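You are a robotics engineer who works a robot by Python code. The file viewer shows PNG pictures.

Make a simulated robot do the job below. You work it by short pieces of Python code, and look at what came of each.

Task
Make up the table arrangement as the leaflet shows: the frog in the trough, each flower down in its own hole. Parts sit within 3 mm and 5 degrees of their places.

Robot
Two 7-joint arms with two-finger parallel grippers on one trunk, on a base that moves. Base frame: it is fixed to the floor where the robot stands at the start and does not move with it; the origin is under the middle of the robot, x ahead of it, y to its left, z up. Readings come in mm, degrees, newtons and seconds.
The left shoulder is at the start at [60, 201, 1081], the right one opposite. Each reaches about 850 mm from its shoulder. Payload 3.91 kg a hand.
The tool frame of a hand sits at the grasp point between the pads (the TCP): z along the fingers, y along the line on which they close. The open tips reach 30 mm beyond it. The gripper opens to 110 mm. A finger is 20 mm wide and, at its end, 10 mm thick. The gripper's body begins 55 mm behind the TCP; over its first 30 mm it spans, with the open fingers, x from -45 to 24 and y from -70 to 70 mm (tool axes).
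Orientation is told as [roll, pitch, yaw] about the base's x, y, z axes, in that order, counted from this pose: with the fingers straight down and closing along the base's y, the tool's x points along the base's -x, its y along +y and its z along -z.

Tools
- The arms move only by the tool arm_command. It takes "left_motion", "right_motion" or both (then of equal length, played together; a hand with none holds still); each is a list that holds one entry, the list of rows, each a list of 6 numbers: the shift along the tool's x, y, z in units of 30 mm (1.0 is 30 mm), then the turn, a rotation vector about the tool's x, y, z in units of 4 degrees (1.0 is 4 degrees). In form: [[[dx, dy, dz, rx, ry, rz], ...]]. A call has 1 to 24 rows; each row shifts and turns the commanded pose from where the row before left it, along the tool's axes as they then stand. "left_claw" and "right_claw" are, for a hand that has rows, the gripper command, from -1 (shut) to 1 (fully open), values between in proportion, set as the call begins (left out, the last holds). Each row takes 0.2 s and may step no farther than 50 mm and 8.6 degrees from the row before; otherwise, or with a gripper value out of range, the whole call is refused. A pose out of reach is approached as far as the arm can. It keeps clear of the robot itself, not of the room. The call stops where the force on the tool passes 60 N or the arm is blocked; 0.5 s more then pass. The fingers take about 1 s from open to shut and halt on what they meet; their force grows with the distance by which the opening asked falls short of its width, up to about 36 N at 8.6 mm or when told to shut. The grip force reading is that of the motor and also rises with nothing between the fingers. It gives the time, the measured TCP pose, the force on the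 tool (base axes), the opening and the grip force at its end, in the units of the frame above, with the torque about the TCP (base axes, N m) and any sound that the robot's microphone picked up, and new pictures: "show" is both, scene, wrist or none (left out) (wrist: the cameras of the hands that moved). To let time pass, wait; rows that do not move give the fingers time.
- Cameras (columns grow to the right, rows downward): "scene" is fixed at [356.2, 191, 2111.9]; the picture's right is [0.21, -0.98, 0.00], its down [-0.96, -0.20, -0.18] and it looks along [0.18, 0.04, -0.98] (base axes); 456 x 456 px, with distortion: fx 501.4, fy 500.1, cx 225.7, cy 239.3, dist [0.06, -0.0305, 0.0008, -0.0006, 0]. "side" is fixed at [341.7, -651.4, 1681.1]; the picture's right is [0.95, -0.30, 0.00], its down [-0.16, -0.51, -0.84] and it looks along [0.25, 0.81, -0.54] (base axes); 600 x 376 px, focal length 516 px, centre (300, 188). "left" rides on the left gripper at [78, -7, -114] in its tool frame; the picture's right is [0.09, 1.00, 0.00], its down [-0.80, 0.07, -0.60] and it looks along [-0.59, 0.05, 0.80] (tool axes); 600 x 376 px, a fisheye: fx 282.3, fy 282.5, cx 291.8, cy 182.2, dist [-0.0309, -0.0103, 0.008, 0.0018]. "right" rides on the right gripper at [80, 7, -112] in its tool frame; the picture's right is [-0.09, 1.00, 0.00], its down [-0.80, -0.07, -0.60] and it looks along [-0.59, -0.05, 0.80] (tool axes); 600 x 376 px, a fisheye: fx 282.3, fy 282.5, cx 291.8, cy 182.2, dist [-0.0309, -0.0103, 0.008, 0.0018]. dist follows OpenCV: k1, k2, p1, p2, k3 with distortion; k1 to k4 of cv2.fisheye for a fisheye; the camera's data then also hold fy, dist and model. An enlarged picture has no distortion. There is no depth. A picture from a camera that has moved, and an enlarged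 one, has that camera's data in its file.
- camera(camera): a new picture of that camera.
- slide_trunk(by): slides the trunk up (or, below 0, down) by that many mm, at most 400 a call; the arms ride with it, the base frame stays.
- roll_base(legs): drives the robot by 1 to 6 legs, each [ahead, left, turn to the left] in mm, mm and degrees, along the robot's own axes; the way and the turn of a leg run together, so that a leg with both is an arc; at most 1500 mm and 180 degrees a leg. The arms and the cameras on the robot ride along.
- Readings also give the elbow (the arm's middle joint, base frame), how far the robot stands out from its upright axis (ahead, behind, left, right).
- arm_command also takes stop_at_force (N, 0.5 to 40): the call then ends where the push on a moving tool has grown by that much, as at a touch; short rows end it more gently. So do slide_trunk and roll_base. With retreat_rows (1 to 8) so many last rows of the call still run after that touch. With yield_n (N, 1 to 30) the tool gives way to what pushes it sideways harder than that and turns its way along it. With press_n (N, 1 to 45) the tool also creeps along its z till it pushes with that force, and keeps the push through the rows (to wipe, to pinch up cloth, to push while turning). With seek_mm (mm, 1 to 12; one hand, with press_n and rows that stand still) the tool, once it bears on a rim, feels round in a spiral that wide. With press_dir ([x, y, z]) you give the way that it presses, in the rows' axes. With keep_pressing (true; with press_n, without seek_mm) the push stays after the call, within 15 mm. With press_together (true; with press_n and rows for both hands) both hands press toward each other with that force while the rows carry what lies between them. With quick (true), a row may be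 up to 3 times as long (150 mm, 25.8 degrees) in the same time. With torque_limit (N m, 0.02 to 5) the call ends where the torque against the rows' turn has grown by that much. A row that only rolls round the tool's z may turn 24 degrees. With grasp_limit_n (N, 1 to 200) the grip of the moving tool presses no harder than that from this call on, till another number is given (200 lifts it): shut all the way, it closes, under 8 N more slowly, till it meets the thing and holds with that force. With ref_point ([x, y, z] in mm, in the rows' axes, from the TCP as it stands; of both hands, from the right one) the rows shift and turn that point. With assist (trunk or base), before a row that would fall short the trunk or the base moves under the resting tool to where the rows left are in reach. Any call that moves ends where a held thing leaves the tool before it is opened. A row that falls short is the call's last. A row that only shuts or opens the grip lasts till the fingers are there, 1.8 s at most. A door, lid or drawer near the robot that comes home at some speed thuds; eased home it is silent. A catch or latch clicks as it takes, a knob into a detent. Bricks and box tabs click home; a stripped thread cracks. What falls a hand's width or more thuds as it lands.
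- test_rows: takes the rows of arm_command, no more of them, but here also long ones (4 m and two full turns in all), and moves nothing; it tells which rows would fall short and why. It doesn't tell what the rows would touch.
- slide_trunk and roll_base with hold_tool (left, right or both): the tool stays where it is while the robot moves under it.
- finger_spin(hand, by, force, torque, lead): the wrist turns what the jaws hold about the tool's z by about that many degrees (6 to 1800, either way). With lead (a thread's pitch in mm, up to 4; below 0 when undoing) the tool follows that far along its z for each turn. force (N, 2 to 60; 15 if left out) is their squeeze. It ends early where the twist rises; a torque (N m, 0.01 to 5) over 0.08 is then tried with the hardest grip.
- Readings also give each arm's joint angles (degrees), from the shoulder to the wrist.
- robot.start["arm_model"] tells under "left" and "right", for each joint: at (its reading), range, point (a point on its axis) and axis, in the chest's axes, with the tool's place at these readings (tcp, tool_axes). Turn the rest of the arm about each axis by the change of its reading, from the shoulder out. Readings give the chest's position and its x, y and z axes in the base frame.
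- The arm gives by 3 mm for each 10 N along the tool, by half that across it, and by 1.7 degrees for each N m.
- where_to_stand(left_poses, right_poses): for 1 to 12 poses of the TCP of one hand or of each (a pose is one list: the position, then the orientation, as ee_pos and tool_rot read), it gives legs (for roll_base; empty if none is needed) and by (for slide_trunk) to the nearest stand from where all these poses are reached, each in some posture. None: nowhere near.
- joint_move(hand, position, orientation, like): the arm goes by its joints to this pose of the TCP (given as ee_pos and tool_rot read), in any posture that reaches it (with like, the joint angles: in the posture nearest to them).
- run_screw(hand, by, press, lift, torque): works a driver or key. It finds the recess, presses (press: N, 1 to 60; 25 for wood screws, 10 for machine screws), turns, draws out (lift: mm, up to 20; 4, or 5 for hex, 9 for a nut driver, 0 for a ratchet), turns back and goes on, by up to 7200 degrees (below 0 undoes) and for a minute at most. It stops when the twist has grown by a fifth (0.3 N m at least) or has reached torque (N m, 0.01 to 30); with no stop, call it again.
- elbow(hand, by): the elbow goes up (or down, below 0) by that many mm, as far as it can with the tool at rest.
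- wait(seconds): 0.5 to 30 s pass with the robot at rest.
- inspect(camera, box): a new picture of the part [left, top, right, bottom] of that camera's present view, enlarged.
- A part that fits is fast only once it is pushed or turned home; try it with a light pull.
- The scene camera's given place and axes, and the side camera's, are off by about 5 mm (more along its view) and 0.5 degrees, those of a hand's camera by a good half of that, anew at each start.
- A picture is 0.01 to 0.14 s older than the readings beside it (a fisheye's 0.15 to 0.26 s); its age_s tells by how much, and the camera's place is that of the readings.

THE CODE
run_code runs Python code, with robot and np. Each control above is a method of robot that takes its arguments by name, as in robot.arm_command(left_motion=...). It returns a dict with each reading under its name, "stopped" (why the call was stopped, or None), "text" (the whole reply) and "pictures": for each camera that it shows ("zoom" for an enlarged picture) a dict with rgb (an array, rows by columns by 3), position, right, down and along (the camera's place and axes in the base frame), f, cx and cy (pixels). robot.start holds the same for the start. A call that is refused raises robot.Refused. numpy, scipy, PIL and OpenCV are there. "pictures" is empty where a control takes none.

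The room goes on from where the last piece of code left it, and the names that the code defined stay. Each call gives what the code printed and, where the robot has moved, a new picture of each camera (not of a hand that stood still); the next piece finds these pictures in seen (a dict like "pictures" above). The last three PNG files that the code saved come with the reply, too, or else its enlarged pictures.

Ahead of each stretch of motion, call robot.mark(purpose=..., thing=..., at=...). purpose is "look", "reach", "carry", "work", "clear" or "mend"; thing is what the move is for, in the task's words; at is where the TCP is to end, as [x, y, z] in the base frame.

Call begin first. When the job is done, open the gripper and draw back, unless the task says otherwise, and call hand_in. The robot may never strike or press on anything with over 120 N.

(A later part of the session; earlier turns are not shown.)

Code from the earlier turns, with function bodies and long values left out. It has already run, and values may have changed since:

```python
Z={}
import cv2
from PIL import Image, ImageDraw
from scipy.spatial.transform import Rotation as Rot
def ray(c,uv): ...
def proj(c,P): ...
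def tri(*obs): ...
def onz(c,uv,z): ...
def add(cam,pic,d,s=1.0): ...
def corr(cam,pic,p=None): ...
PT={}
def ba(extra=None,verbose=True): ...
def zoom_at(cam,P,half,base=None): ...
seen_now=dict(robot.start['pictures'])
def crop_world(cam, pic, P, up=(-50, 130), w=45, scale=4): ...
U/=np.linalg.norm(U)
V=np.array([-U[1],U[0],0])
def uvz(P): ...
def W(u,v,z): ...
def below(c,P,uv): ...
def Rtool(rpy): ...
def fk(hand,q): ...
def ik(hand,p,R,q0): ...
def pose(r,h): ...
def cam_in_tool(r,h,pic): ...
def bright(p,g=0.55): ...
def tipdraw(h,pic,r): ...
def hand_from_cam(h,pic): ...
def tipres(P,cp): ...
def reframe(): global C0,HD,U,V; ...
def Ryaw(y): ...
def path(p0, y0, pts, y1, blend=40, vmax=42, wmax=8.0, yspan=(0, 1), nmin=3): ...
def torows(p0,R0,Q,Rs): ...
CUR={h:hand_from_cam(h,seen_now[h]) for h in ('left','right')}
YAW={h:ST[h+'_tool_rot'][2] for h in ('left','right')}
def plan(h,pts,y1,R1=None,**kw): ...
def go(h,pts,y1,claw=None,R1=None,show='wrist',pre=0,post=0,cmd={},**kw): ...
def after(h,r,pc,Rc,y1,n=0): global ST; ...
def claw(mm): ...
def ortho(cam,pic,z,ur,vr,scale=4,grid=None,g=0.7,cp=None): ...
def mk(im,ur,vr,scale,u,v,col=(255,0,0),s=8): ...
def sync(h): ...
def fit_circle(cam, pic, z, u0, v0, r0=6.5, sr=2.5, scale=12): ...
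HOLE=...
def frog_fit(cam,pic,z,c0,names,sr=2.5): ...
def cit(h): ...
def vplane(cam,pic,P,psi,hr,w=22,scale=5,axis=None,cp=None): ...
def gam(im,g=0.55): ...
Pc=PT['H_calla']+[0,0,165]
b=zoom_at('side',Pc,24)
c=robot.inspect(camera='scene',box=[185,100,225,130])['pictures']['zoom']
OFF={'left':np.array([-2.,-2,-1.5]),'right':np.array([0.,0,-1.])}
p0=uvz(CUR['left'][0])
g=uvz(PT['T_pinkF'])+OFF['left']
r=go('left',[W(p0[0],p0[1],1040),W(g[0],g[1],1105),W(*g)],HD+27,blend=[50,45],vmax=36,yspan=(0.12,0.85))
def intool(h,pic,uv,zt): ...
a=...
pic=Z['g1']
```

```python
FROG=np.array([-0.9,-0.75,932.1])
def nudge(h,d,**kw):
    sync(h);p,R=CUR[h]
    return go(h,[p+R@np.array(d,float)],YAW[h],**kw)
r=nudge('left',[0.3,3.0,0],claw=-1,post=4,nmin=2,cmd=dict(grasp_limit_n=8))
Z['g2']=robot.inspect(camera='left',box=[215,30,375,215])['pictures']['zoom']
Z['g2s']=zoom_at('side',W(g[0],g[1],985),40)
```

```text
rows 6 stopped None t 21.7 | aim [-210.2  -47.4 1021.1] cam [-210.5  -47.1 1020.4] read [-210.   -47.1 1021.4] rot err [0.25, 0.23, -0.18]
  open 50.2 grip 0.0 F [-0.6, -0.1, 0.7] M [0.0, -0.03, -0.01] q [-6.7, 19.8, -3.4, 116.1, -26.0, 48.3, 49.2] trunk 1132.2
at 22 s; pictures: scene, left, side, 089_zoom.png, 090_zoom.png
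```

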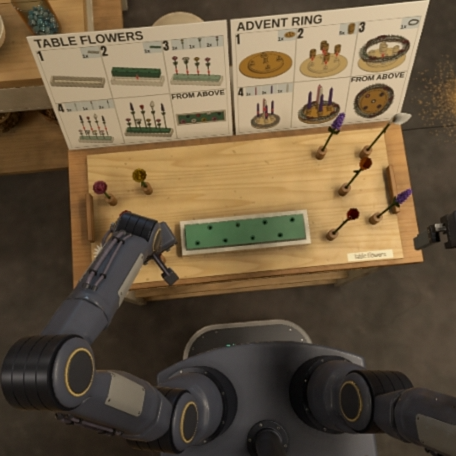

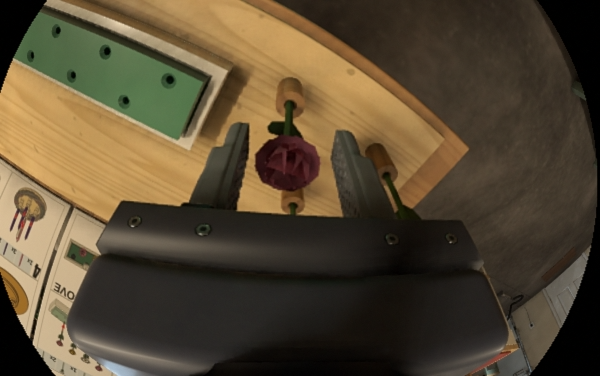

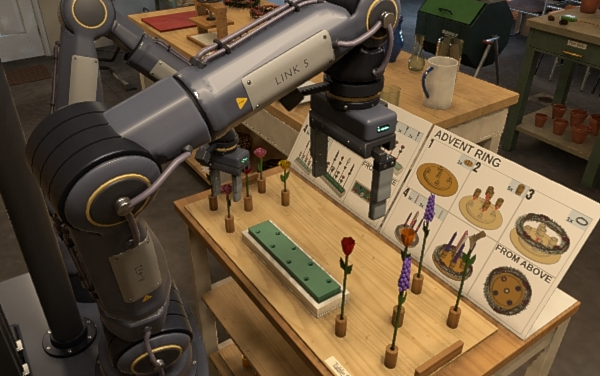

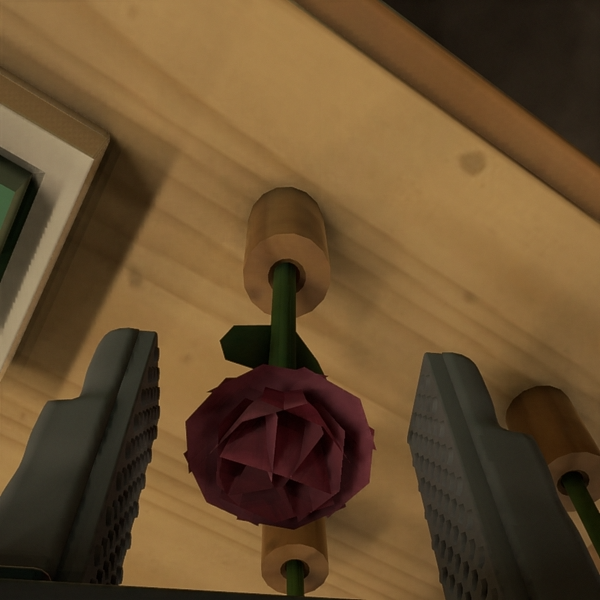

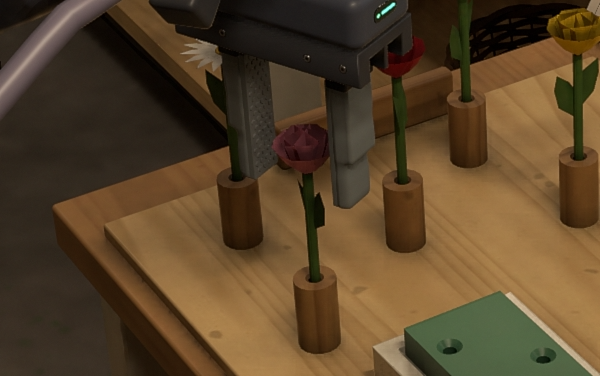

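```python
r=robot.arm_command(left_motion=[[[0.]*6]],left_claw=-1,show='wrist');after('left',r,*CUR['left'],YAW['left'])
Z['g2']=robot.inspect(camera='left',box=[215,30,375,215])['pictures']['zoom']
Z['g2s']=zoom_at('side',W(g[0],g[1],985),40)
```

```text
rows 0 stopped None t 23.1 | aim [-210.2  -47.4 1021.1] cam [-212.2  -46.3 1020.1] read [-209.   -45.9 1021.3] rot err [0.33, 0.23, -0.25]
  open 32.1 grip 9.4 F [0.4, -0.4, -0.1] M [-0.01, -0.02, 0.0] q [-6.7, 19.9, -3.4, 116.0, -26.0, 48.4, 49.2] trunk 1132.2
at 23 s; pictures: scene, left, side, 093_zoom.png, 094_zoom.png
```

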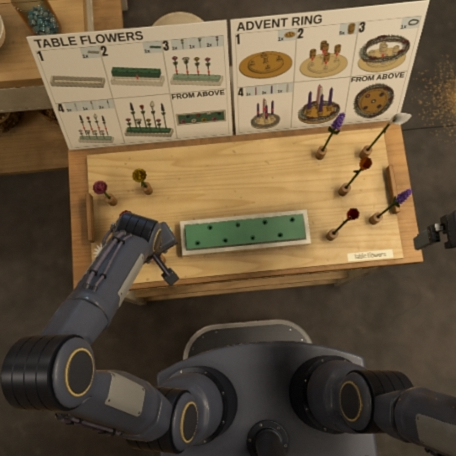

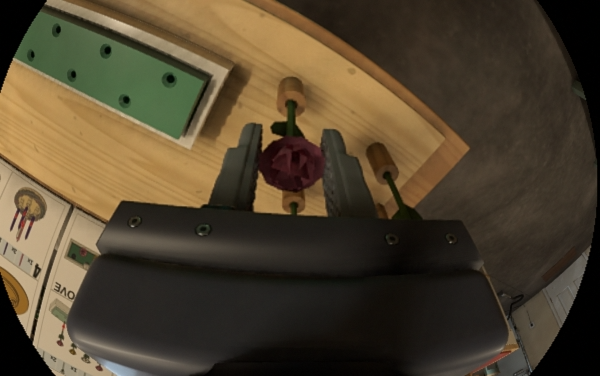

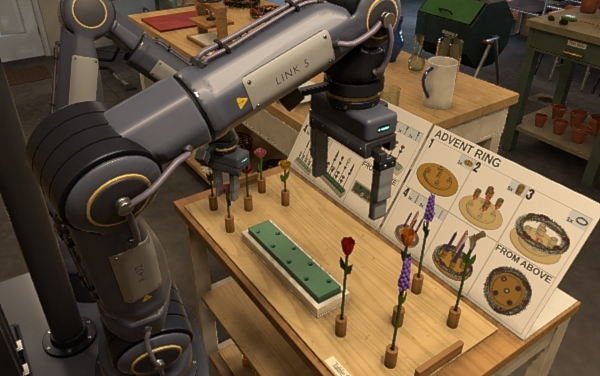

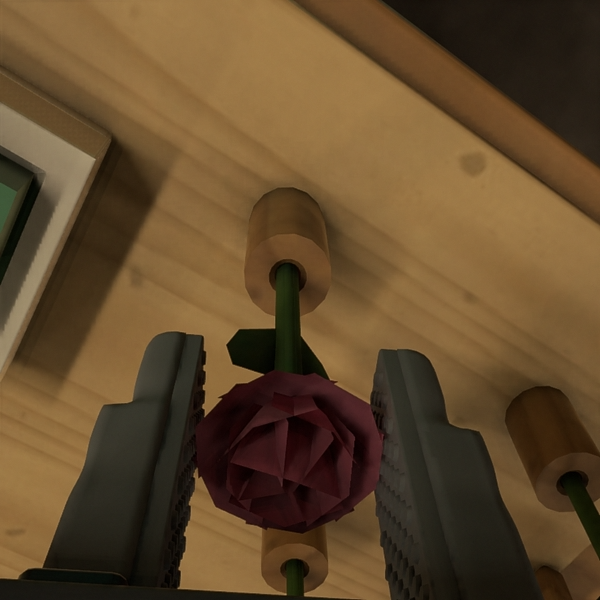

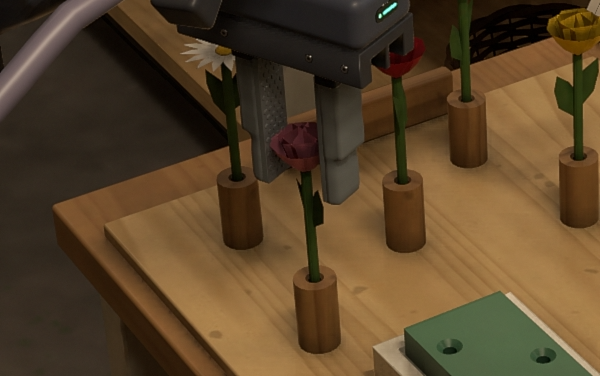

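```python
def hole(n,h): return np.r_[FROG[:2]+HOLE[n],FROG[2]]+OFF[h]
OFF['left']=np.array([-1.,-2,-1.5])
p0=uvz(CUR['left'][0]);t=hole('f4','left');zg=p0[2]
robot.mark(purpose='carry',thing='pink rose',at=W(t[0],t[1],zg+8).tolist())
r=go('left',[W(p0[0],p0[1],zg+75),W(t[0],t[1],zg+72),W(t[0],t[1],zg+51)],HD+30,blend=[28,20],vmax=30,yspan=(0.3,0.9))
Z['p1']=robot.inspect(camera='left',box=[240,40,345,145])['pictures']['zoom']
Z['p1s']=zoom_at('side',W(t[0],t[1],965),38)
```

```text
rows 16 stopped None t 27.2 | aim [  80.6  -20.2 1072.1] cam [  79.3  -22.6 1070.9] read [  80.5  -21.1 1073. ] rot err [0.29, 0.12, -0.23]
  open 32.1 grip 8.7 F [-0.2, 0.4, 0.1] M [-0.01, 0.01, 0.02] q [-35.8, 44.3, 7.6, 85.8, -22.3, 65.8, 84.5] trunk 1132.9
at 27 s; pictures: scene, left, side, 097_zoom.png, 098_zoom.png
```

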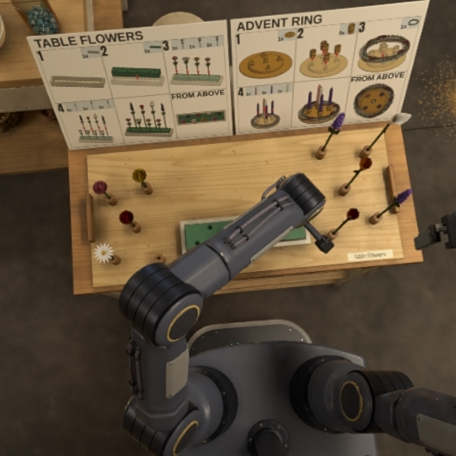

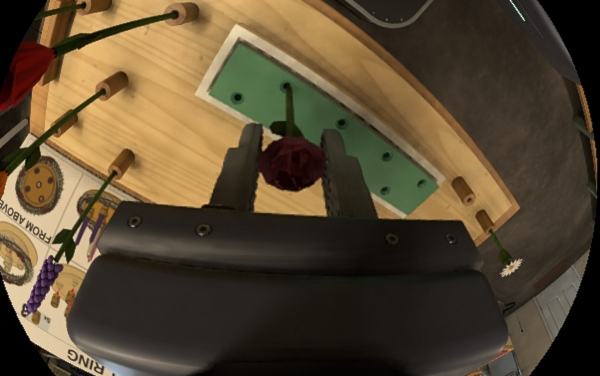

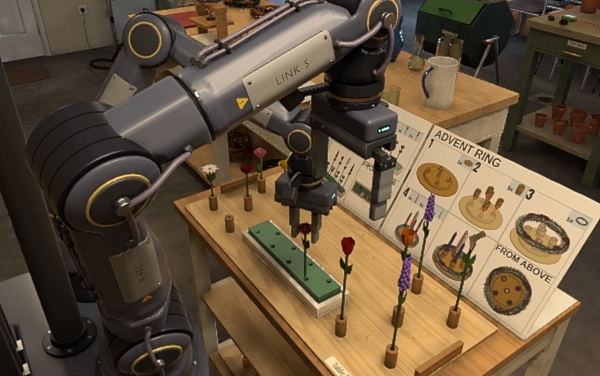

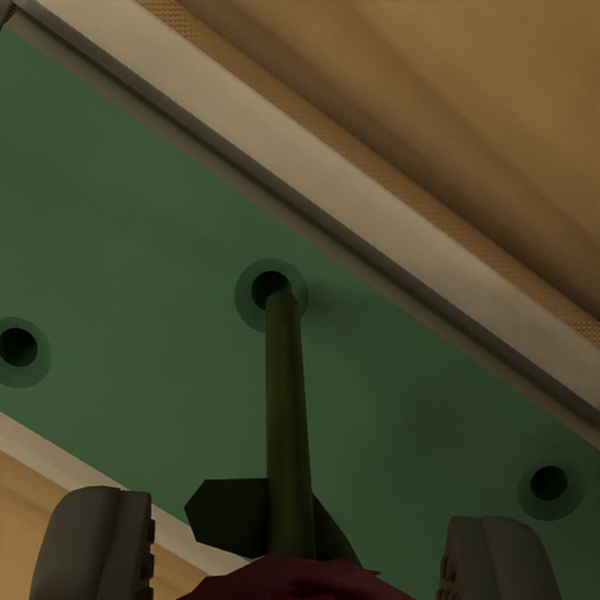

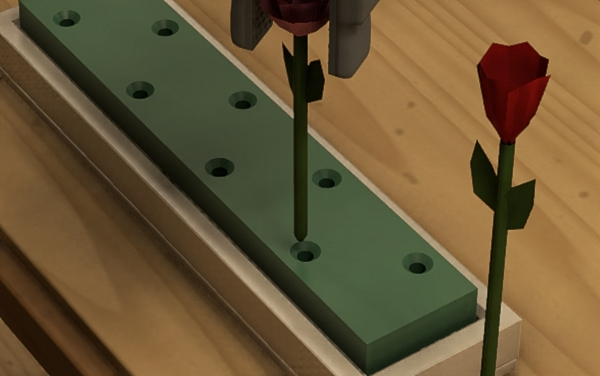

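```python
import io,contextlib
def reg(cam,pic,names,c0,z,scale=True,quiet=True):
    # this camera, shifted so that the frog lies at FROG
    c=corr(cam,pic)
    if scale and len(names)>=3:
        with contextlib.redirect_stdout(io.StringIO()) as so: P,y=frog_fit(cam,pic,z,c0,names,sr=4)
        print('  reg',cam,so.getvalue().strip().split('\n')[-1])
    else:
        D=np.array([fit_circle(cam,pic,z,c0[0]+HOLE[n][0],c0[1]+HOLE[n][1],sr=4)[0][:2]-HOLE[n] for n in names]);P=np.r_[D.mean(0),z];print('  reg',cam,D.round(2).tolist())
    c=dict(c);c['position']=c['position']+W(*FROG)-W(*P);return c,FROG-P
def tipviews(h,n,ztip=940):
    t=np.r_[FROG[:2]+HOLE[n],FROG[2]]
    a=zoom_at(h,W(*(t+OFF[h]+[0,0,8])),24);b=zoom_at('side',W(*(t+[0,0,8])),14)
    A=gam(a['rgb'],.5);B=gam(b['rgb'],.5)
    Image.fromarray(np.hstack([A,np.vstack([B,np.zeros((224,600,3),np.uint8)])])).save('tip.png')
    return a,b
Z['p1w']=robot.inspect(camera='left',box=[215,45,405,185])['pictures']['zoom']
ch,dh=reg('left',Z['p1w'],['f3','b4','f2'],FROG[:2]+[-2,-3],930.5)
cs,ds=reg('side',Z['p1s'],['f3','b4','b3'],FROG[:2],FROG[2],scale=False)
a,b=tipviews('left','f4')
```

```text
reg left   centre [-1.83, -0.92, 929.46] yaw 0.06 scale 0.9959 res [0.01, 0.0, 0.01] | rel. hand [-81.15, 21.64, -141.45]
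  reg side [[-0.69, -0.83], [-0.66, -0.79], [-0.7, -0.8]]
at 27 s; pictures: tip.png
```

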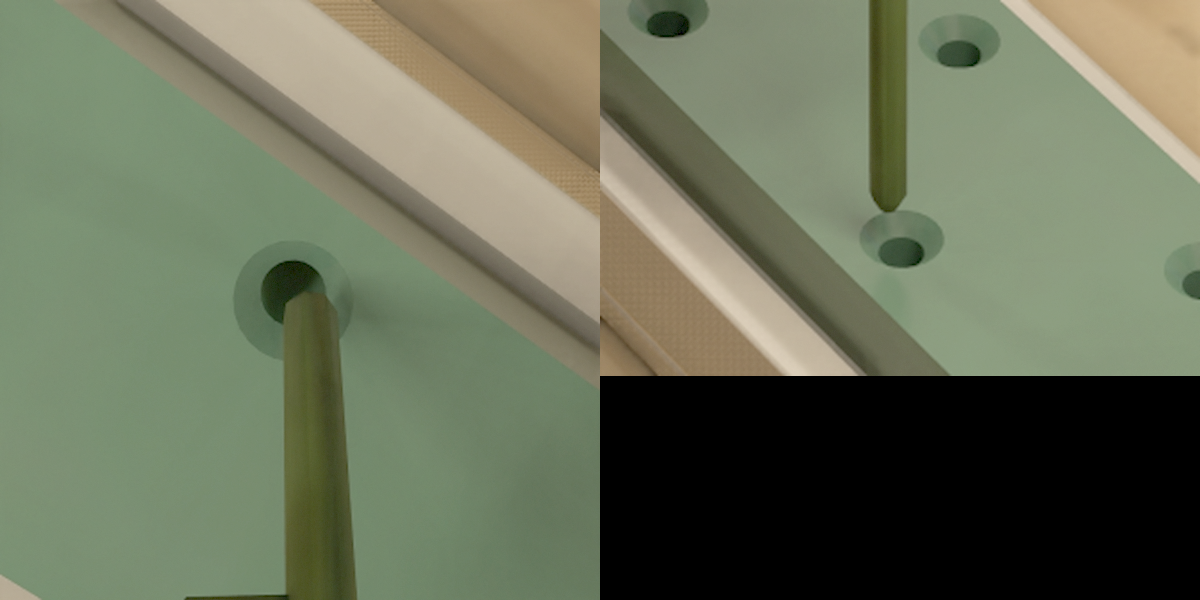

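```python
def shifted(cam,pic,d):
    c=dict(corr(cam,pic));c['position']=c['position']+d[0]*U+d[1]*V+np.array([0,0,d[2]]);return c
def stemline(pic,p0,p1,half=45):
    im=cv2.GaussianBlur(pic['rgb'].astype(np.float32),(0,0),1.0)+1
    m=np.clip((0.52-im[...,2]/im[...,1])/0.1,0,1)*np.clip((1.2-im[...,0]/im[...,1])/0.1,0,1)
    ys=np.arange(min(p0[1],p1[1]),max(p0[1],p1[1]),3).astype(int);xs=[];ws=[]
    for y in ys:
        x0=p0[0]+(p1[0]-p0[0])*(y-p0[1])/(p1[1]-p0[1]);X=np.arange(max(0,int(x0-half)),min(m.shape[1],int(x0+half)));w=m[y,X]
        xs.append((w*X).sum()/(w.sum()+1e-6));ws.append(w.sum())
    xs=np.array(xs);k=np.polyfit(ys,xs,1)
    for _ in range(3):
        e=np.abs(np.polyval(k,ys)-xs);ok=e<max(0.4,2.5*np.median(e));k=np.polyfit(ys[ok],xs[ok],1)
    print('  line',[(round(np.polyval(k,y),1),int(y)) for y in (ys[0],ys[-1])],'width',round(np.median(ws),1),'res',round(np.median(e),2))
    return (np.polyval(k,ys[0]),ys[0]),(np.polyval(k,ys[-1]),ys[-1])
def plane(c,l):
    o,d0=ray(c,l[0]);_,d1=ray(c,l[1]);n=np.cross(d0,d1);n/=np.linalg.norm(n);return n,n@o
def stem3d(c1,l1,c2,l2,tipuv):
    (n1,e1),(n2,e2)=plane(c1,l1),plane(c2,l2);ax=np.cross(n1,n2);s=np.linalg.norm(ax);ax/=ax[2]
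    P=np.linalg.solve(np.array([n1,n2,[0,0,1]]),[e1,e2,940.])
    o,d=ray(c2,tipuv);t=np.linalg.lstsq(np.c_[ax,-d],o-P,rcond=None)[0][0];P=P+t*ax
    print('  tip',uvz(P).round(2).tolist(),'lean (deg) to u,v',np.degrees([ax@U,ax@V]).round(2).tolist(),'plane angle',round(np.degrees(np.arcsin(s))))
    return P,ax
l1=stemline(a,(311,330),(321,590));l2=stemline(b,(288,5),(288,185))
P,ax=stem3d(shifted('left',a,dh),l1,shifted('side',b,ds),l2,(289,208))
t=np.r_[FROG[:2]+HOLE['f4'],FROG[2]];print('tip - hole',(uvz(P)-t).round(2).tolist())
hp=uvz(hand_from_cam('left',a)[0])+dh;print('hand - tip',hp-uvz(P))
```

```text
line [(np.float64(310.3), 330), (np.float64(320.4), 588)] width 61.9 res 0.08
  line [(np.float64(287.6), 5), (np.float64(287.7), 182)] width 35.8 res 0.05
  tip [80.31, -19.8, 937.96] lean (deg) to u,v [-0.77, -0.31] plane angle 18
tip - hole [-1.29, -1.55, 5.86]
hand - tip [ -0.1  -2.6 135.6]
at 27 s; pictures: none, as the robot has not moved
```

```python
Ps,e=tri((shifted('left',a,dh),(309.9,320)),(shifted('side',b,ds),(287.7,194)));print(uvz(Ps)-t,e)
dd=-(0.5*(uvz(Ps)+uvz(P))-t);print(dd)
sync('left');p0=uvz(CUR['left'][0])
# tip ends 12 mm down; from there the hand follows the lean so that the stem stands upright
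r=go('left',[W(p0[0]+dd[0],p0[1]+dd[1],p0[2]-4),W(p0[0]+dd[0],p0[1]+dd[1],p0[2]-18),W(p0[0]+dd[0]+0.7,p0[1]+dd[1]+0.5,p0[2]-46)],YAW['left'],blend=3,vmax=5,cmd=dict(stop_at_force=3))
Z['p2']=robot.inspect(camera='left',box=[215,30,375,215])['pictures']['zoom']
Z['p2s']=zoom_at('side',W(t[0],t[1],975),38)
```

```text
[-1.2 -1.7  8.9] [0. 0.]
[ 1.3  1.6 -7.4]
rows 12 stopped stopped in row 11 (left hand): the force on the tool changed by as much as was asked; the commanded pose now lies on the row's line, as far along as the tool got t 30.0 | aim [  81.3  -20.5 1024.9] cam [  80.5  -19.5 1031.6] read [  80.9  -19.1 1033.7] rot err [0.02, -0.3, 0.33]
  open 32.1 grip 8.3 F [0.4, 0.0, -0.4] M [0.01, -0.01, 0.0] q [-35.3, 47.7, 6.2, 88.1, -23.3, 59.5, 85.6] trunk 1132.9
at 30 s; pictures: scene, left, side, 104_zoom.png, 105_zoom.png
```

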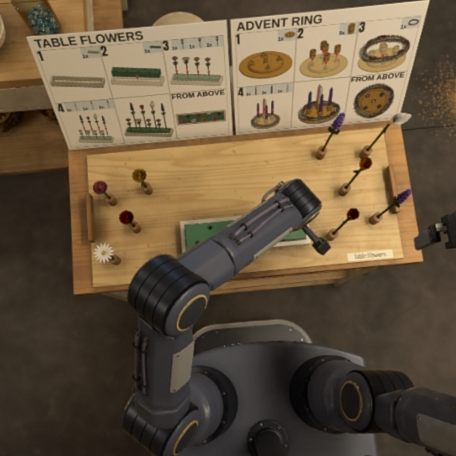

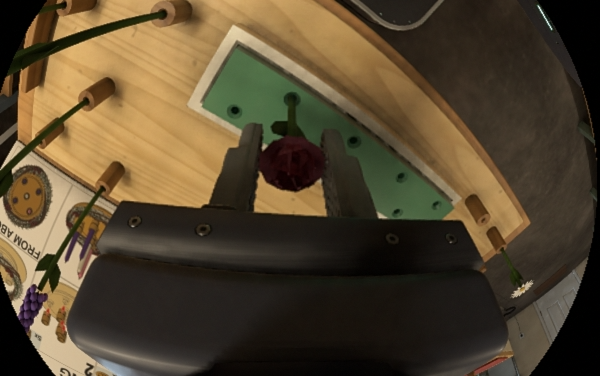

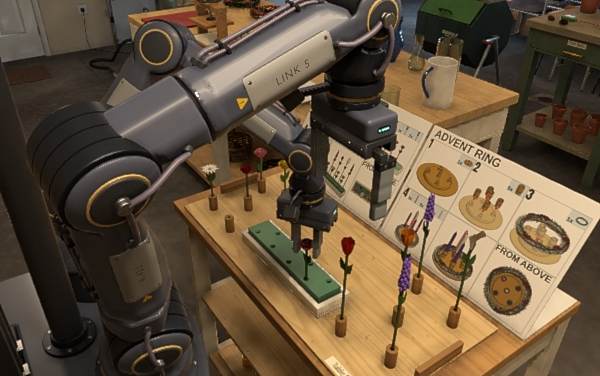

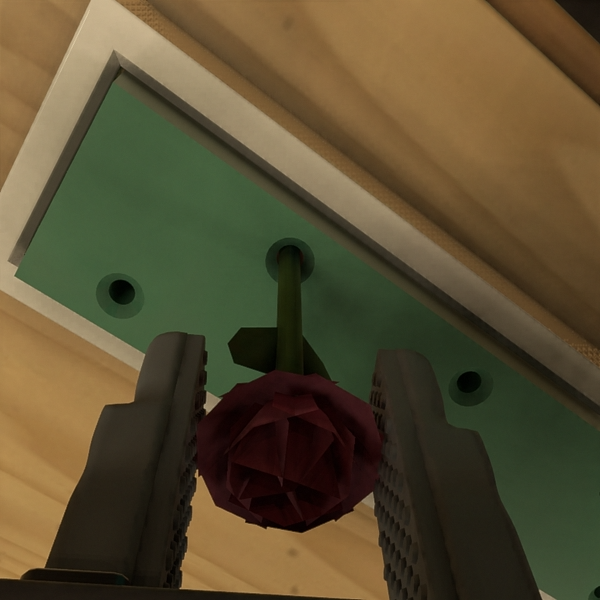

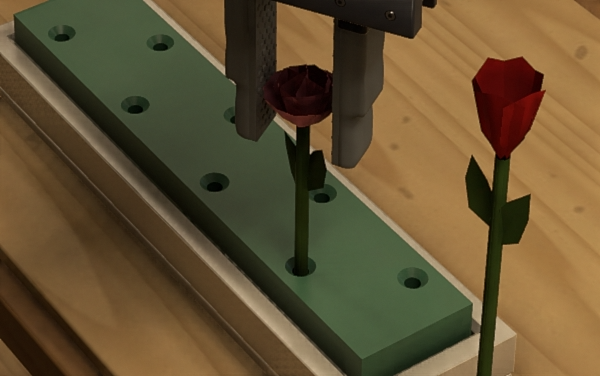

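```python
Z['p2w']=robot.inspect(camera='left',box=[205,60,425,200])['pictures']['zoom']
ch,dh=reg('left',Z['p2w'],['f3','b4','f2'],FROG[:2]+[-1,-1],929.5)
hp=uvz(hand_from_cam('left',Z['p2w'])[0])+dh;print('hand',hp,'tip depth',FROG[2]-(hp[2]-135.6))
s10=corr('side',Z['s10']);print('frog height',960.1-below(s10,W(142.7,-29.1,960.1),(373,302))[2])
ims=[]
for k,z,(u,v) in [('l7',921.5,(79.3,133.79)),('l7',921.5,(46.55,168.6)),('l5',923.6,(79.0,134.8)),('l5',923.6,(46.04,169.73)),('l11',931.3,(79.5,-20.8))]:
    print(k,uvz(corr('left',Z[k])['position'])-[u,v,z])
    ims.append(ortho('left',Z[k],z,(u-8,u+8),(v-8,v+8),16,g=0.4))
Image.fromarray(np.hstack(ims)).save('o.png')
```

```text
reg left   centre [-2.7, -1.36, 929.51] yaw 0.07 scale 1.0 res [0.07, 0.03, 0.05] | rel. hand [-83.22, 18.18, -102.08]
hand [  82.3  -18.9 1034.2] tip depth 33.518647954264225
frog height 35.42971462599212
l7 [ -8.   22.1 130.5]
l7 [ 24.7 -12.7 130.5]
l5 [ -5.6  24.2 186. ]
l5 [ 27.3 -10.8 186. ]
l11 [ -7.4  24.1 129.1]
at 30 s; pictures: o.png
```

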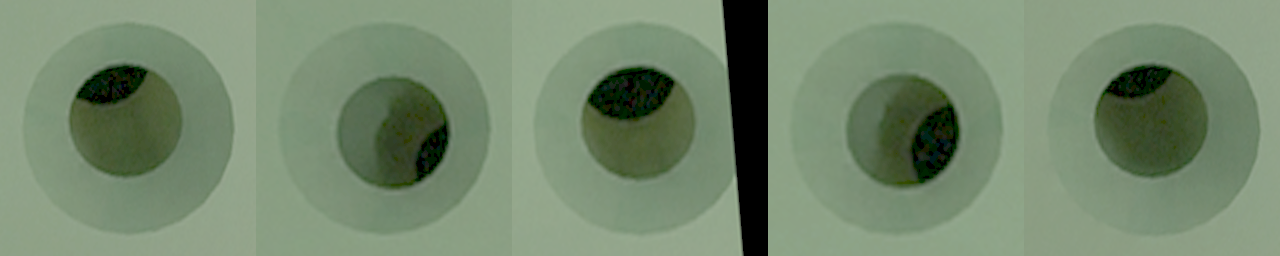

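```python
def release_and_reach(h,hp,thing_old,thing,g,yaw,op,zup,zover,op_rel=None,yspan=(0.2,0.85),via=None):
    CUR[h]=(W(*hp),Ryaw(YAW[h]))
    robot.mark(purpose='clear',thing=thing_old,at=W(hp[0],hp[1],zup).tolist())
    r=robot.arm_command(**{h+'_motion':[[[0.]*6]*2],h+'_claw':claw(op_rel or op)},show='none');print('opened',r[h+'_opening'],r['t'])
    robot.mark(purpose='reach',thing=thing,at=W(*g).tolist())
    pts=[W(hp[0],hp[1],zup)]+([W(*via)] if via is not None else [])+[W(g[0],g[1],zover),W(*g)]
    return go(h,pts,yaw,claw=claw(op) if op_rel else None,blend=32,vmax=34,yspan=yspan)
g=uvz(PT['H_yellow']);g[2]=1022.5
r=release_and_reach('left',hp,'pink rose','yellow rose',g,HD+49,50,1112,1100)
Z['g1']=robot.inspect(camera='left',box=[215,30,375,215])['pictures']['zoom']
Z['chk']=zoom_at('side',W(82,-18,975),38)
```

```text
opened 50.1 30.7
rows 19 stopped None t 35.6 | aim [-230.3  134.6 1022.5] cam [-232.5  135.1 1017.9] read [-232.   135.5 1020.4] rot err [-0.15, -0.21, -0.4]
  open 50.1 grip 0.0 F [-0.7, 0.5, -0.2] M [0.0, 0.0, 0.02] q [-1.4, 43.8, -2.9, 73.4, -20.0, 63.6, 57.7] trunk 1132.8
at 36 s; pictures: scene, left, side, 110_zoom.png, 111_zoom.png
```

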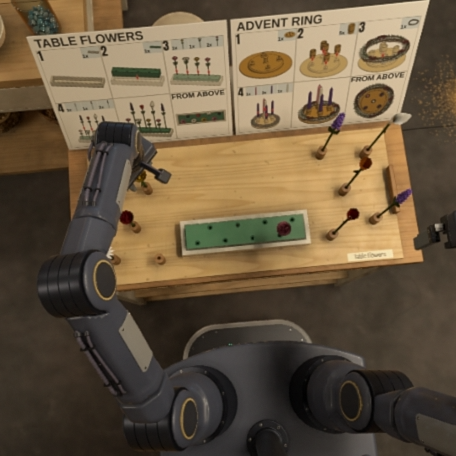

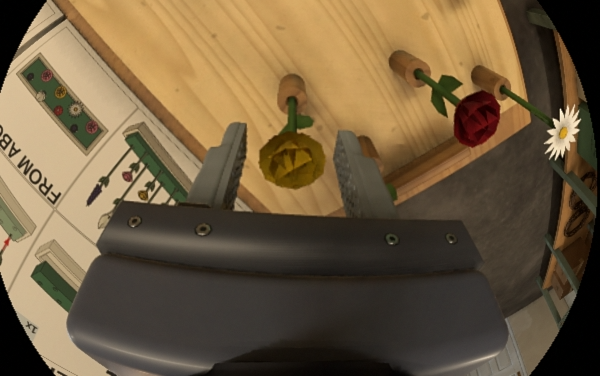

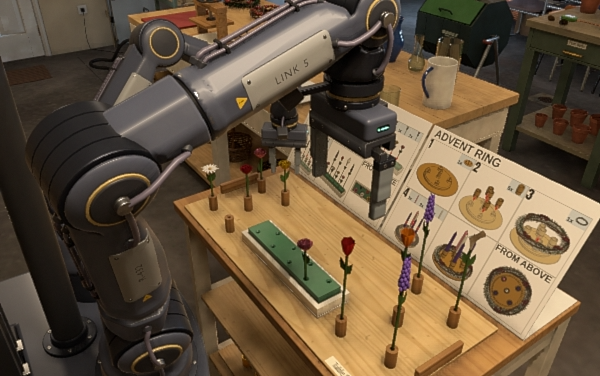

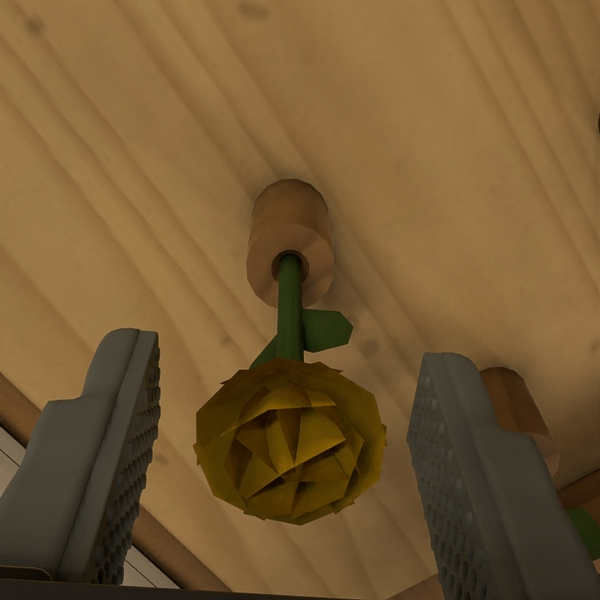

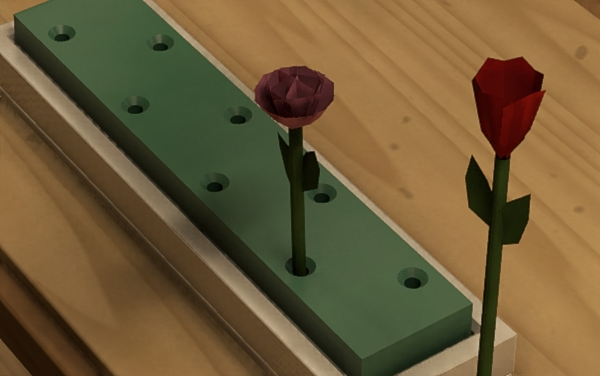

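```python
pic=Z['g1']
print('head',intool('left',pic,(196,455),6),intool('left',pic,(387,440),6),intool('left',pic,(290,360),6),intool('left',pic,(298,525),6))
print('holder',[intool('left',pic,(290,266),z) for z in (88,90,92)],'dia at 90',intool('left',pic,(335,266),90)-intool('left',pic,(246,266),90))
a=zoom_at('scene',W(82,-18,985),16);b=zoom_at('side',W(82,-18,980),26)
Image.fromarray(np.hstack([gam(a['rgb']),np.vstack([gam(b['rgb']),np.zeros((80,600,3),np.uint8)])])).save('a.png')
ca,cb=corr('scene',a),corr('side',b)
for z in (932.1,1026): print(proj(ca,W(81.6,-18.25,z)),proj(cb,W(81.6,-18.25,z))+[456,0])
```

```text
head [ -1.5 -15.9   6. ] [ 4.3 16.6  6. ] [17.9 -1.2  6. ] [-15.4   3.1   6. ]
holder [array([ 3.3,  0.3, 88. ]), array([ 2.6,  0.4, 90. ]), array([ 1.9,  0.5, 92. ])] dia at 90 [ 1.9 22.7  0. ]
[[198.9 300.8]] [[755.7 315.1]]
[[257.5 184.1]] [[760.   62.7]]
at 36 s; pictures: a.png
```

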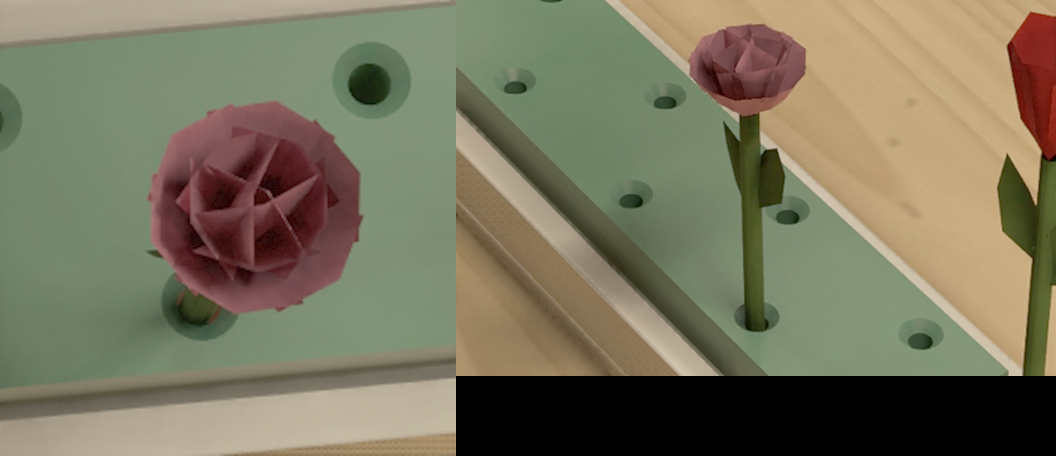

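```python
def grip(h,d,lim=10):
    p,R=CUR[h]
    r=go(h,[p+R@np.array(d,float)],YAW[h],claw=-1,nmin=2,post=1,cmd=dict(grasp_limit_n=lim),show='none')
    if r[h+'_grasp_force']<0.7*lim:
        r=robot.arm_command(**{h+'_motion':[[[0.]*6]],h+'_claw':-1},show='wrist');after(h,r,*CUR[h],YAW[h])
    return r
r=grip('left',[1.8,0.4,0])
Z['g2']=robot.inspect(camera='left',box=[215,30,375,215])['pictures']['zoom']
if 28<r['left_opening']<36 and r['left_grasp_force']>6:
    p0=uvz(CUR['left'][0]);t=np.r_[FROG[:2]+HOLE['f3'],FROG[2]];zg=p0[2]
    robot.mark(purpose='carry',thing='yellow rose',at=W(t[0],t[1],zg+12).tolist())
    r=go('left',[W(p0[0],p0[1],zg+80),W(t[0],t[1],zg+74),W(t[0],t[1],zg+52)],HD-30,blend=[28,20],vmax=30,yspan=(0.2,0.92))
    Z['p1']=robot.inspect(camera='left',box=[195,35,395,175])['pictures']['zoom']
    Z['p1s']=zoom_at('side',W(t[0],t[1],965),38)
```

```text
rows 3 stopped None t 38.0 | aim [-229.2  133.1 1022.5] cam [-232.8  134.6 1018.9] read [-231.2  134.4 1019.9] rot err [-0.17, -0.07, -0.45]
  open 31.9 grip 8.2 F [-0.7, 0.5, 0.4] M [-0.02, -0.04, -0.04] q [-1.5, 43.9, -2.9, 73.3, -19.9, 63.9, 57.7] trunk 1132.8
rows 16 stopped None t 42.1 | aim [  15.6  -18.2 1074.5] cam [  17.3  -17.1 1069. ] read [  17.2  -17.3 1071.2] rot err [0.19, -0.17, -0.21]
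  open 31.9 grip 8.3 F [0.8, -0.3, -0.3] M [0.0, -0.03, 0.0] q [-22.0, 38.7, 17.8, 93.8, -30.0, 65.0, 24.5] trunk 1133.5
at 42 s; pictures: scene, left, side, 117_zoom.png, 119_zoom.png, 120_zoom.png
```

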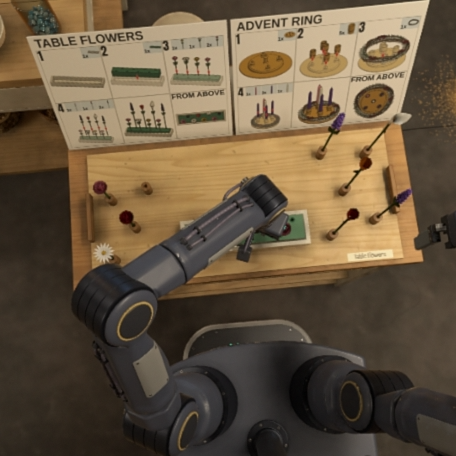

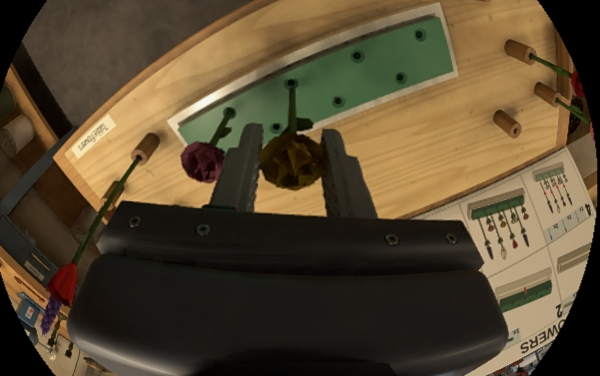

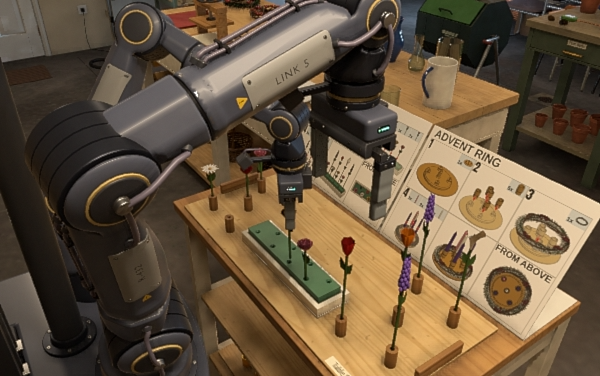

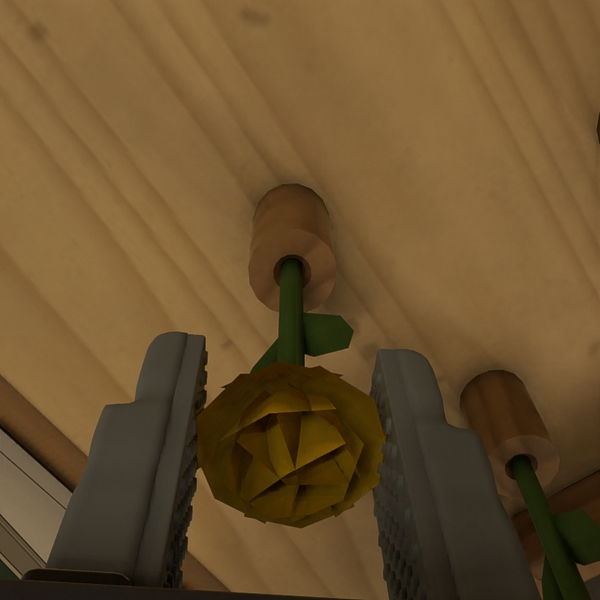

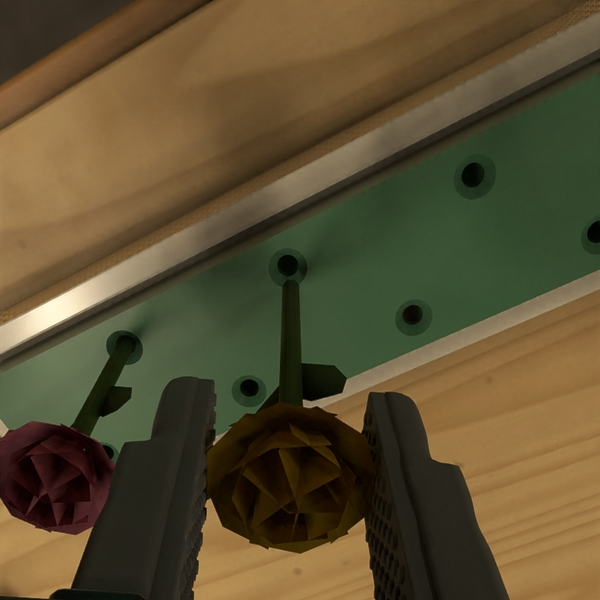

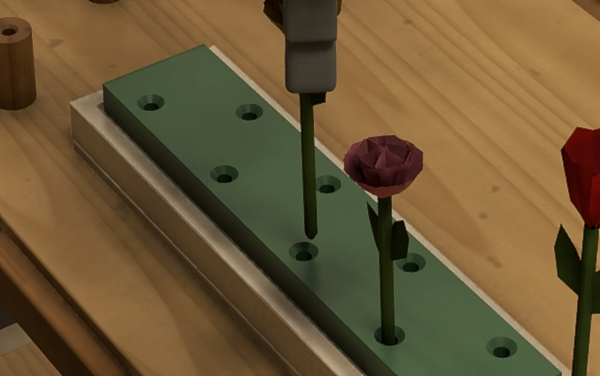

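```python
def hc(h): return uvz(hand_from_cam(h,seen_now[h])[0])
ch,dh=reg('left',Z['p1'],['f2','b2','b3'],FROG[:2]+[0,0],929.5)
cs,ds=reg('side',Z['p1s'],['f2','b2','f3'],FROG[:2],FROG[2],scale=False)
l1=stemline(Z['p1'],(291,292),(291,360),half=22);l2=stemline(Z['p1s'],(307,110),(311,230),half=14)
P,ax=stem3d(ch,l1,cs,l2,(311.7,238))
print('tip - hole',(uvz(P)-t).round(2).tolist());hp=hc('left')+dh;print('hand',hp,'hand - tip',hp-uvz(P))
```

```text
reg left   centre [0.02, -0.54, 928.94] yaw 0.09 scale 0.9978 res [0.01, 0.01, 0.01] | rel. hand [-17.3, 16.52, -140.06]
  reg side [[-0.72, -0.89], [-0.56, -0.55], [-0.62, -0.89]]
  line [(np.float64(290.3), 292), (np.float64(290.4), 358)] width 17.5 res 0.07
  line [(np.float64(306.4), 110), (np.float64(310.3), 227)] width 11.0 res 0.14
  tip [16.23, -14.69, 938.24] lean (deg) to u,v [-0.22, -1.36] plane angle 83
tip - hole [0.63, 3.56, 6.14]
hand [  16.4  -17.3 1072.2] hand - tip [  0.2  -2.6 133.9]
at 42 s; pictures: none, as the robot has not moved
```

```python
def insert(h,n,P,ax,hp,depth=36.5,force=3):
    t=W(*np.r_[FROG[:2]+HOLE[n],FROG[2]]);R0=hand_from_cam(h,seen_now[h])[1];p0=W(*hp)
    a=ax/np.linalg.norm(ax);rv=np.cross(a,[0,0,1.]);arm=p0-P
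    Q=[];Rs=[];z0=P[2]-t[2]
    k=3 if np.linalg.norm((t-P)[:2])<6 else 4
    for i in range(1,k+1):
        s=(1-np.cos(np.pi*i/k))/2;Rc=Rot.from_rotvec(rv*s).as_matrix()
        tip=P+(t-P)*[s,s,0];tip[2]=t[2]+z0+(min(z0,1.5)-z0)*(i/k)**1.5
        Q.append(tip+Rc@arm);Rs.append(Rc@R0)
    top=min(z0,1.5);m=int(np.ceil((top+depth)/4.8))
    for i in range(1,m+1):
        Q.append(Q[k-1]-np.array([0,0,(top+depth)*i/m]));Rs.append(Rs[-1])
    rows=torows(p0,R0,Q,Rs)
    r=robot.arm_command(**{h+'_motion':[rows]},stop_at_force=force,show='wrist')
    y=YAW[h];after(h,r,Q[-1],Rs[-1],y,len(rows));YAW[h]=y
    return r,Rs[-1],(Rc@arm)[2]
def seated(h,box,names,L):
    pic=robot.inspect(camera=h,box=box)['pictures']['zoom']
    ch,dh=reg(h,pic,names,FROG[:2]-dh0[:2],FROG[2]-dh0[2]);hp=hc(h)+dh
    print('hand',hp,'tip depth',round(FROG[2]-(hp[2]-L),1));return hp,pic,ch
dh0=dh
r,Rl,Lz=insert('left','f3',P,ax,hp)
hp,pic,ch=seated('left',[195,30,425,190],['f2','b2','b1'],Lz)
Z['p2s']=zoom_at('side',W(t[0],t[1],975),38)
```

```text
rows 11 stopped stopped in row 11 (left hand): the force on the tool changed by as much as was asked; the commanded pose now lies on the row's line, as far along as the tool got t 45.1 | aim [  16.3  -17.7 1029.5] cam [  14.6  -17.9 1031.3] read [  15.7  -17.  1033. ] rot err [-0.12, -0.06, -0.06]
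  open 31.9 grip 9.2 F [-0.1, -0.2, -0.6] M [-0.04, 0.0, -0.01] q [-21.0, 42.3, 16.3, 95.6, -31.1, 60.4, 24.9] trunk 1133.5
  reg left   centre [-0.67, -1.49, 929.67] yaw 0.01 scale 1.0034 res [0.02, 0.01, 0.01] | rel. hand [-15.24, 16.43, -101.61]
hand [  14.3  -17.2 1033.7] tip depth 32.3
at 45 s; pictures: scene, left, side, 123_zoom.png, 124_zoom.png
```

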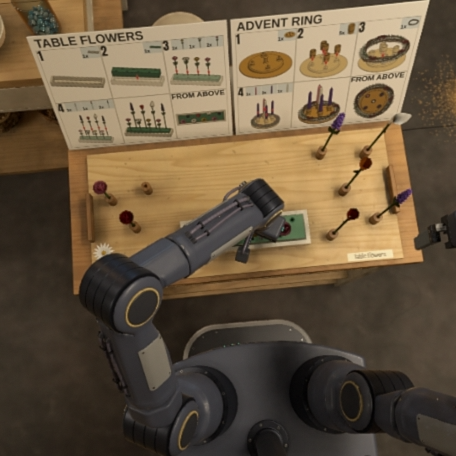

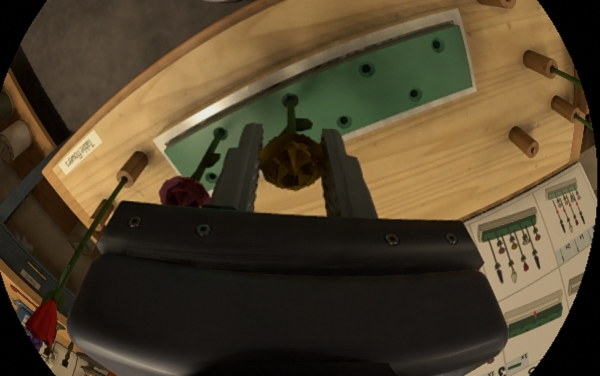

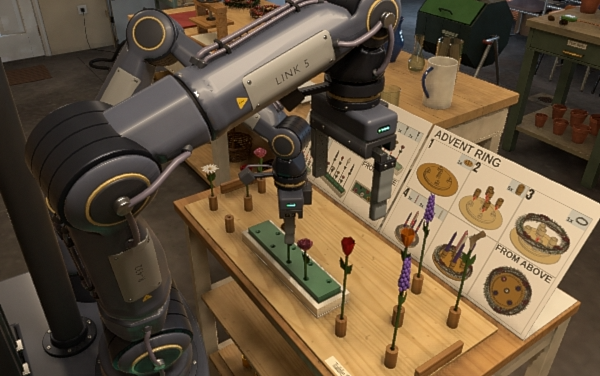

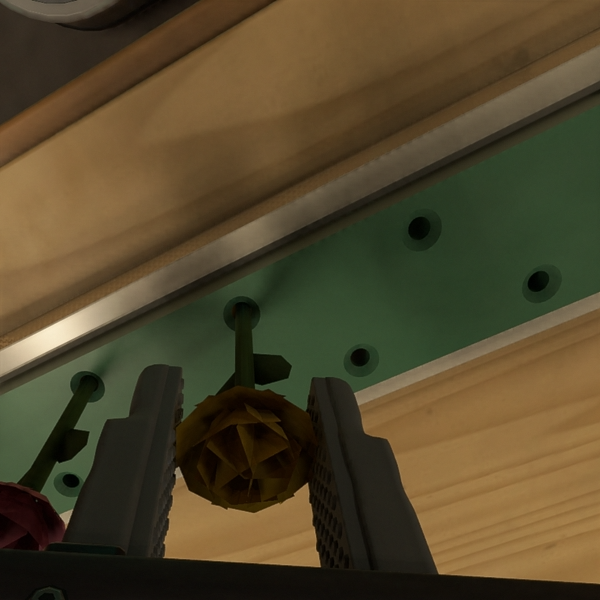

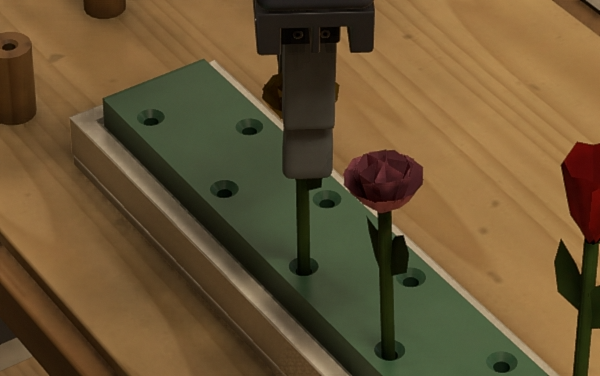

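```python
def release_and_reach(h,hp,Rl,thing_old,thing,g,yaw,op,zup,zover,op_rel=None,yspan=(0.2,0.85),via=None):
    CUR[h]=(W(*hp),Rl)
    robot.mark(purpose='clear',thing=thing_old,at=W(hp[0],hp[1],zup).tolist())
    r=robot.arm_command(**{h+'_motion':[[[0.]*6]*2],h+'_claw':claw(op_rel or op)},show='none');print('opened',r[h+'_opening'],r['t'])
    robot.mark(purpose='reach',thing=thing,at=W(*g).tolist())
    pts=[W(hp[0],hp[1],zup)]+([W(*via)] if via is not None else [])+[W(g[0],g[1],zover),W(*g)]
    return go(h,pts,yaw,claw=claw(op) if op_rel else None,blend=32,vmax=34,yspan=yspan)
g=uvz(PT['H_daisy']);g[2]=1021
r=release_and_reach('left',hp,Rl,'yellow rose','daisy',g,HD+14,64,1112,1100)
Z['g1']=robot.inspect(camera='left',box=[215,30,375,215])['pictures']['zoom']
Z['chk']=zoom_at('side',W(50,-18,975),38)
Z['g1s']=zoom_at('side',W(g[0],g[1],985),36)
```

```text
opened 63.9 46.0
rows 18 stopped None t 50.6 | aim [-319.8  -34.8 1021. ] cam [-321.1  -33.8 1018.3] read [-320.7  -34.8 1019.5] rot err [-0.17, 0.12, -0.03]
  open 63.9 grip 0.0 F [0.1, 0.2, 0.2] M [0.02, -0.01, -0.03] q [10.8, 18.6, -3.6, 109.5, -24.1, 49.6, 15.9] trunk 1132.8
at 51 s; pictures: scene, left, side, 128_zoom.png, 129_zoom.png, 130_zoom.png
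```

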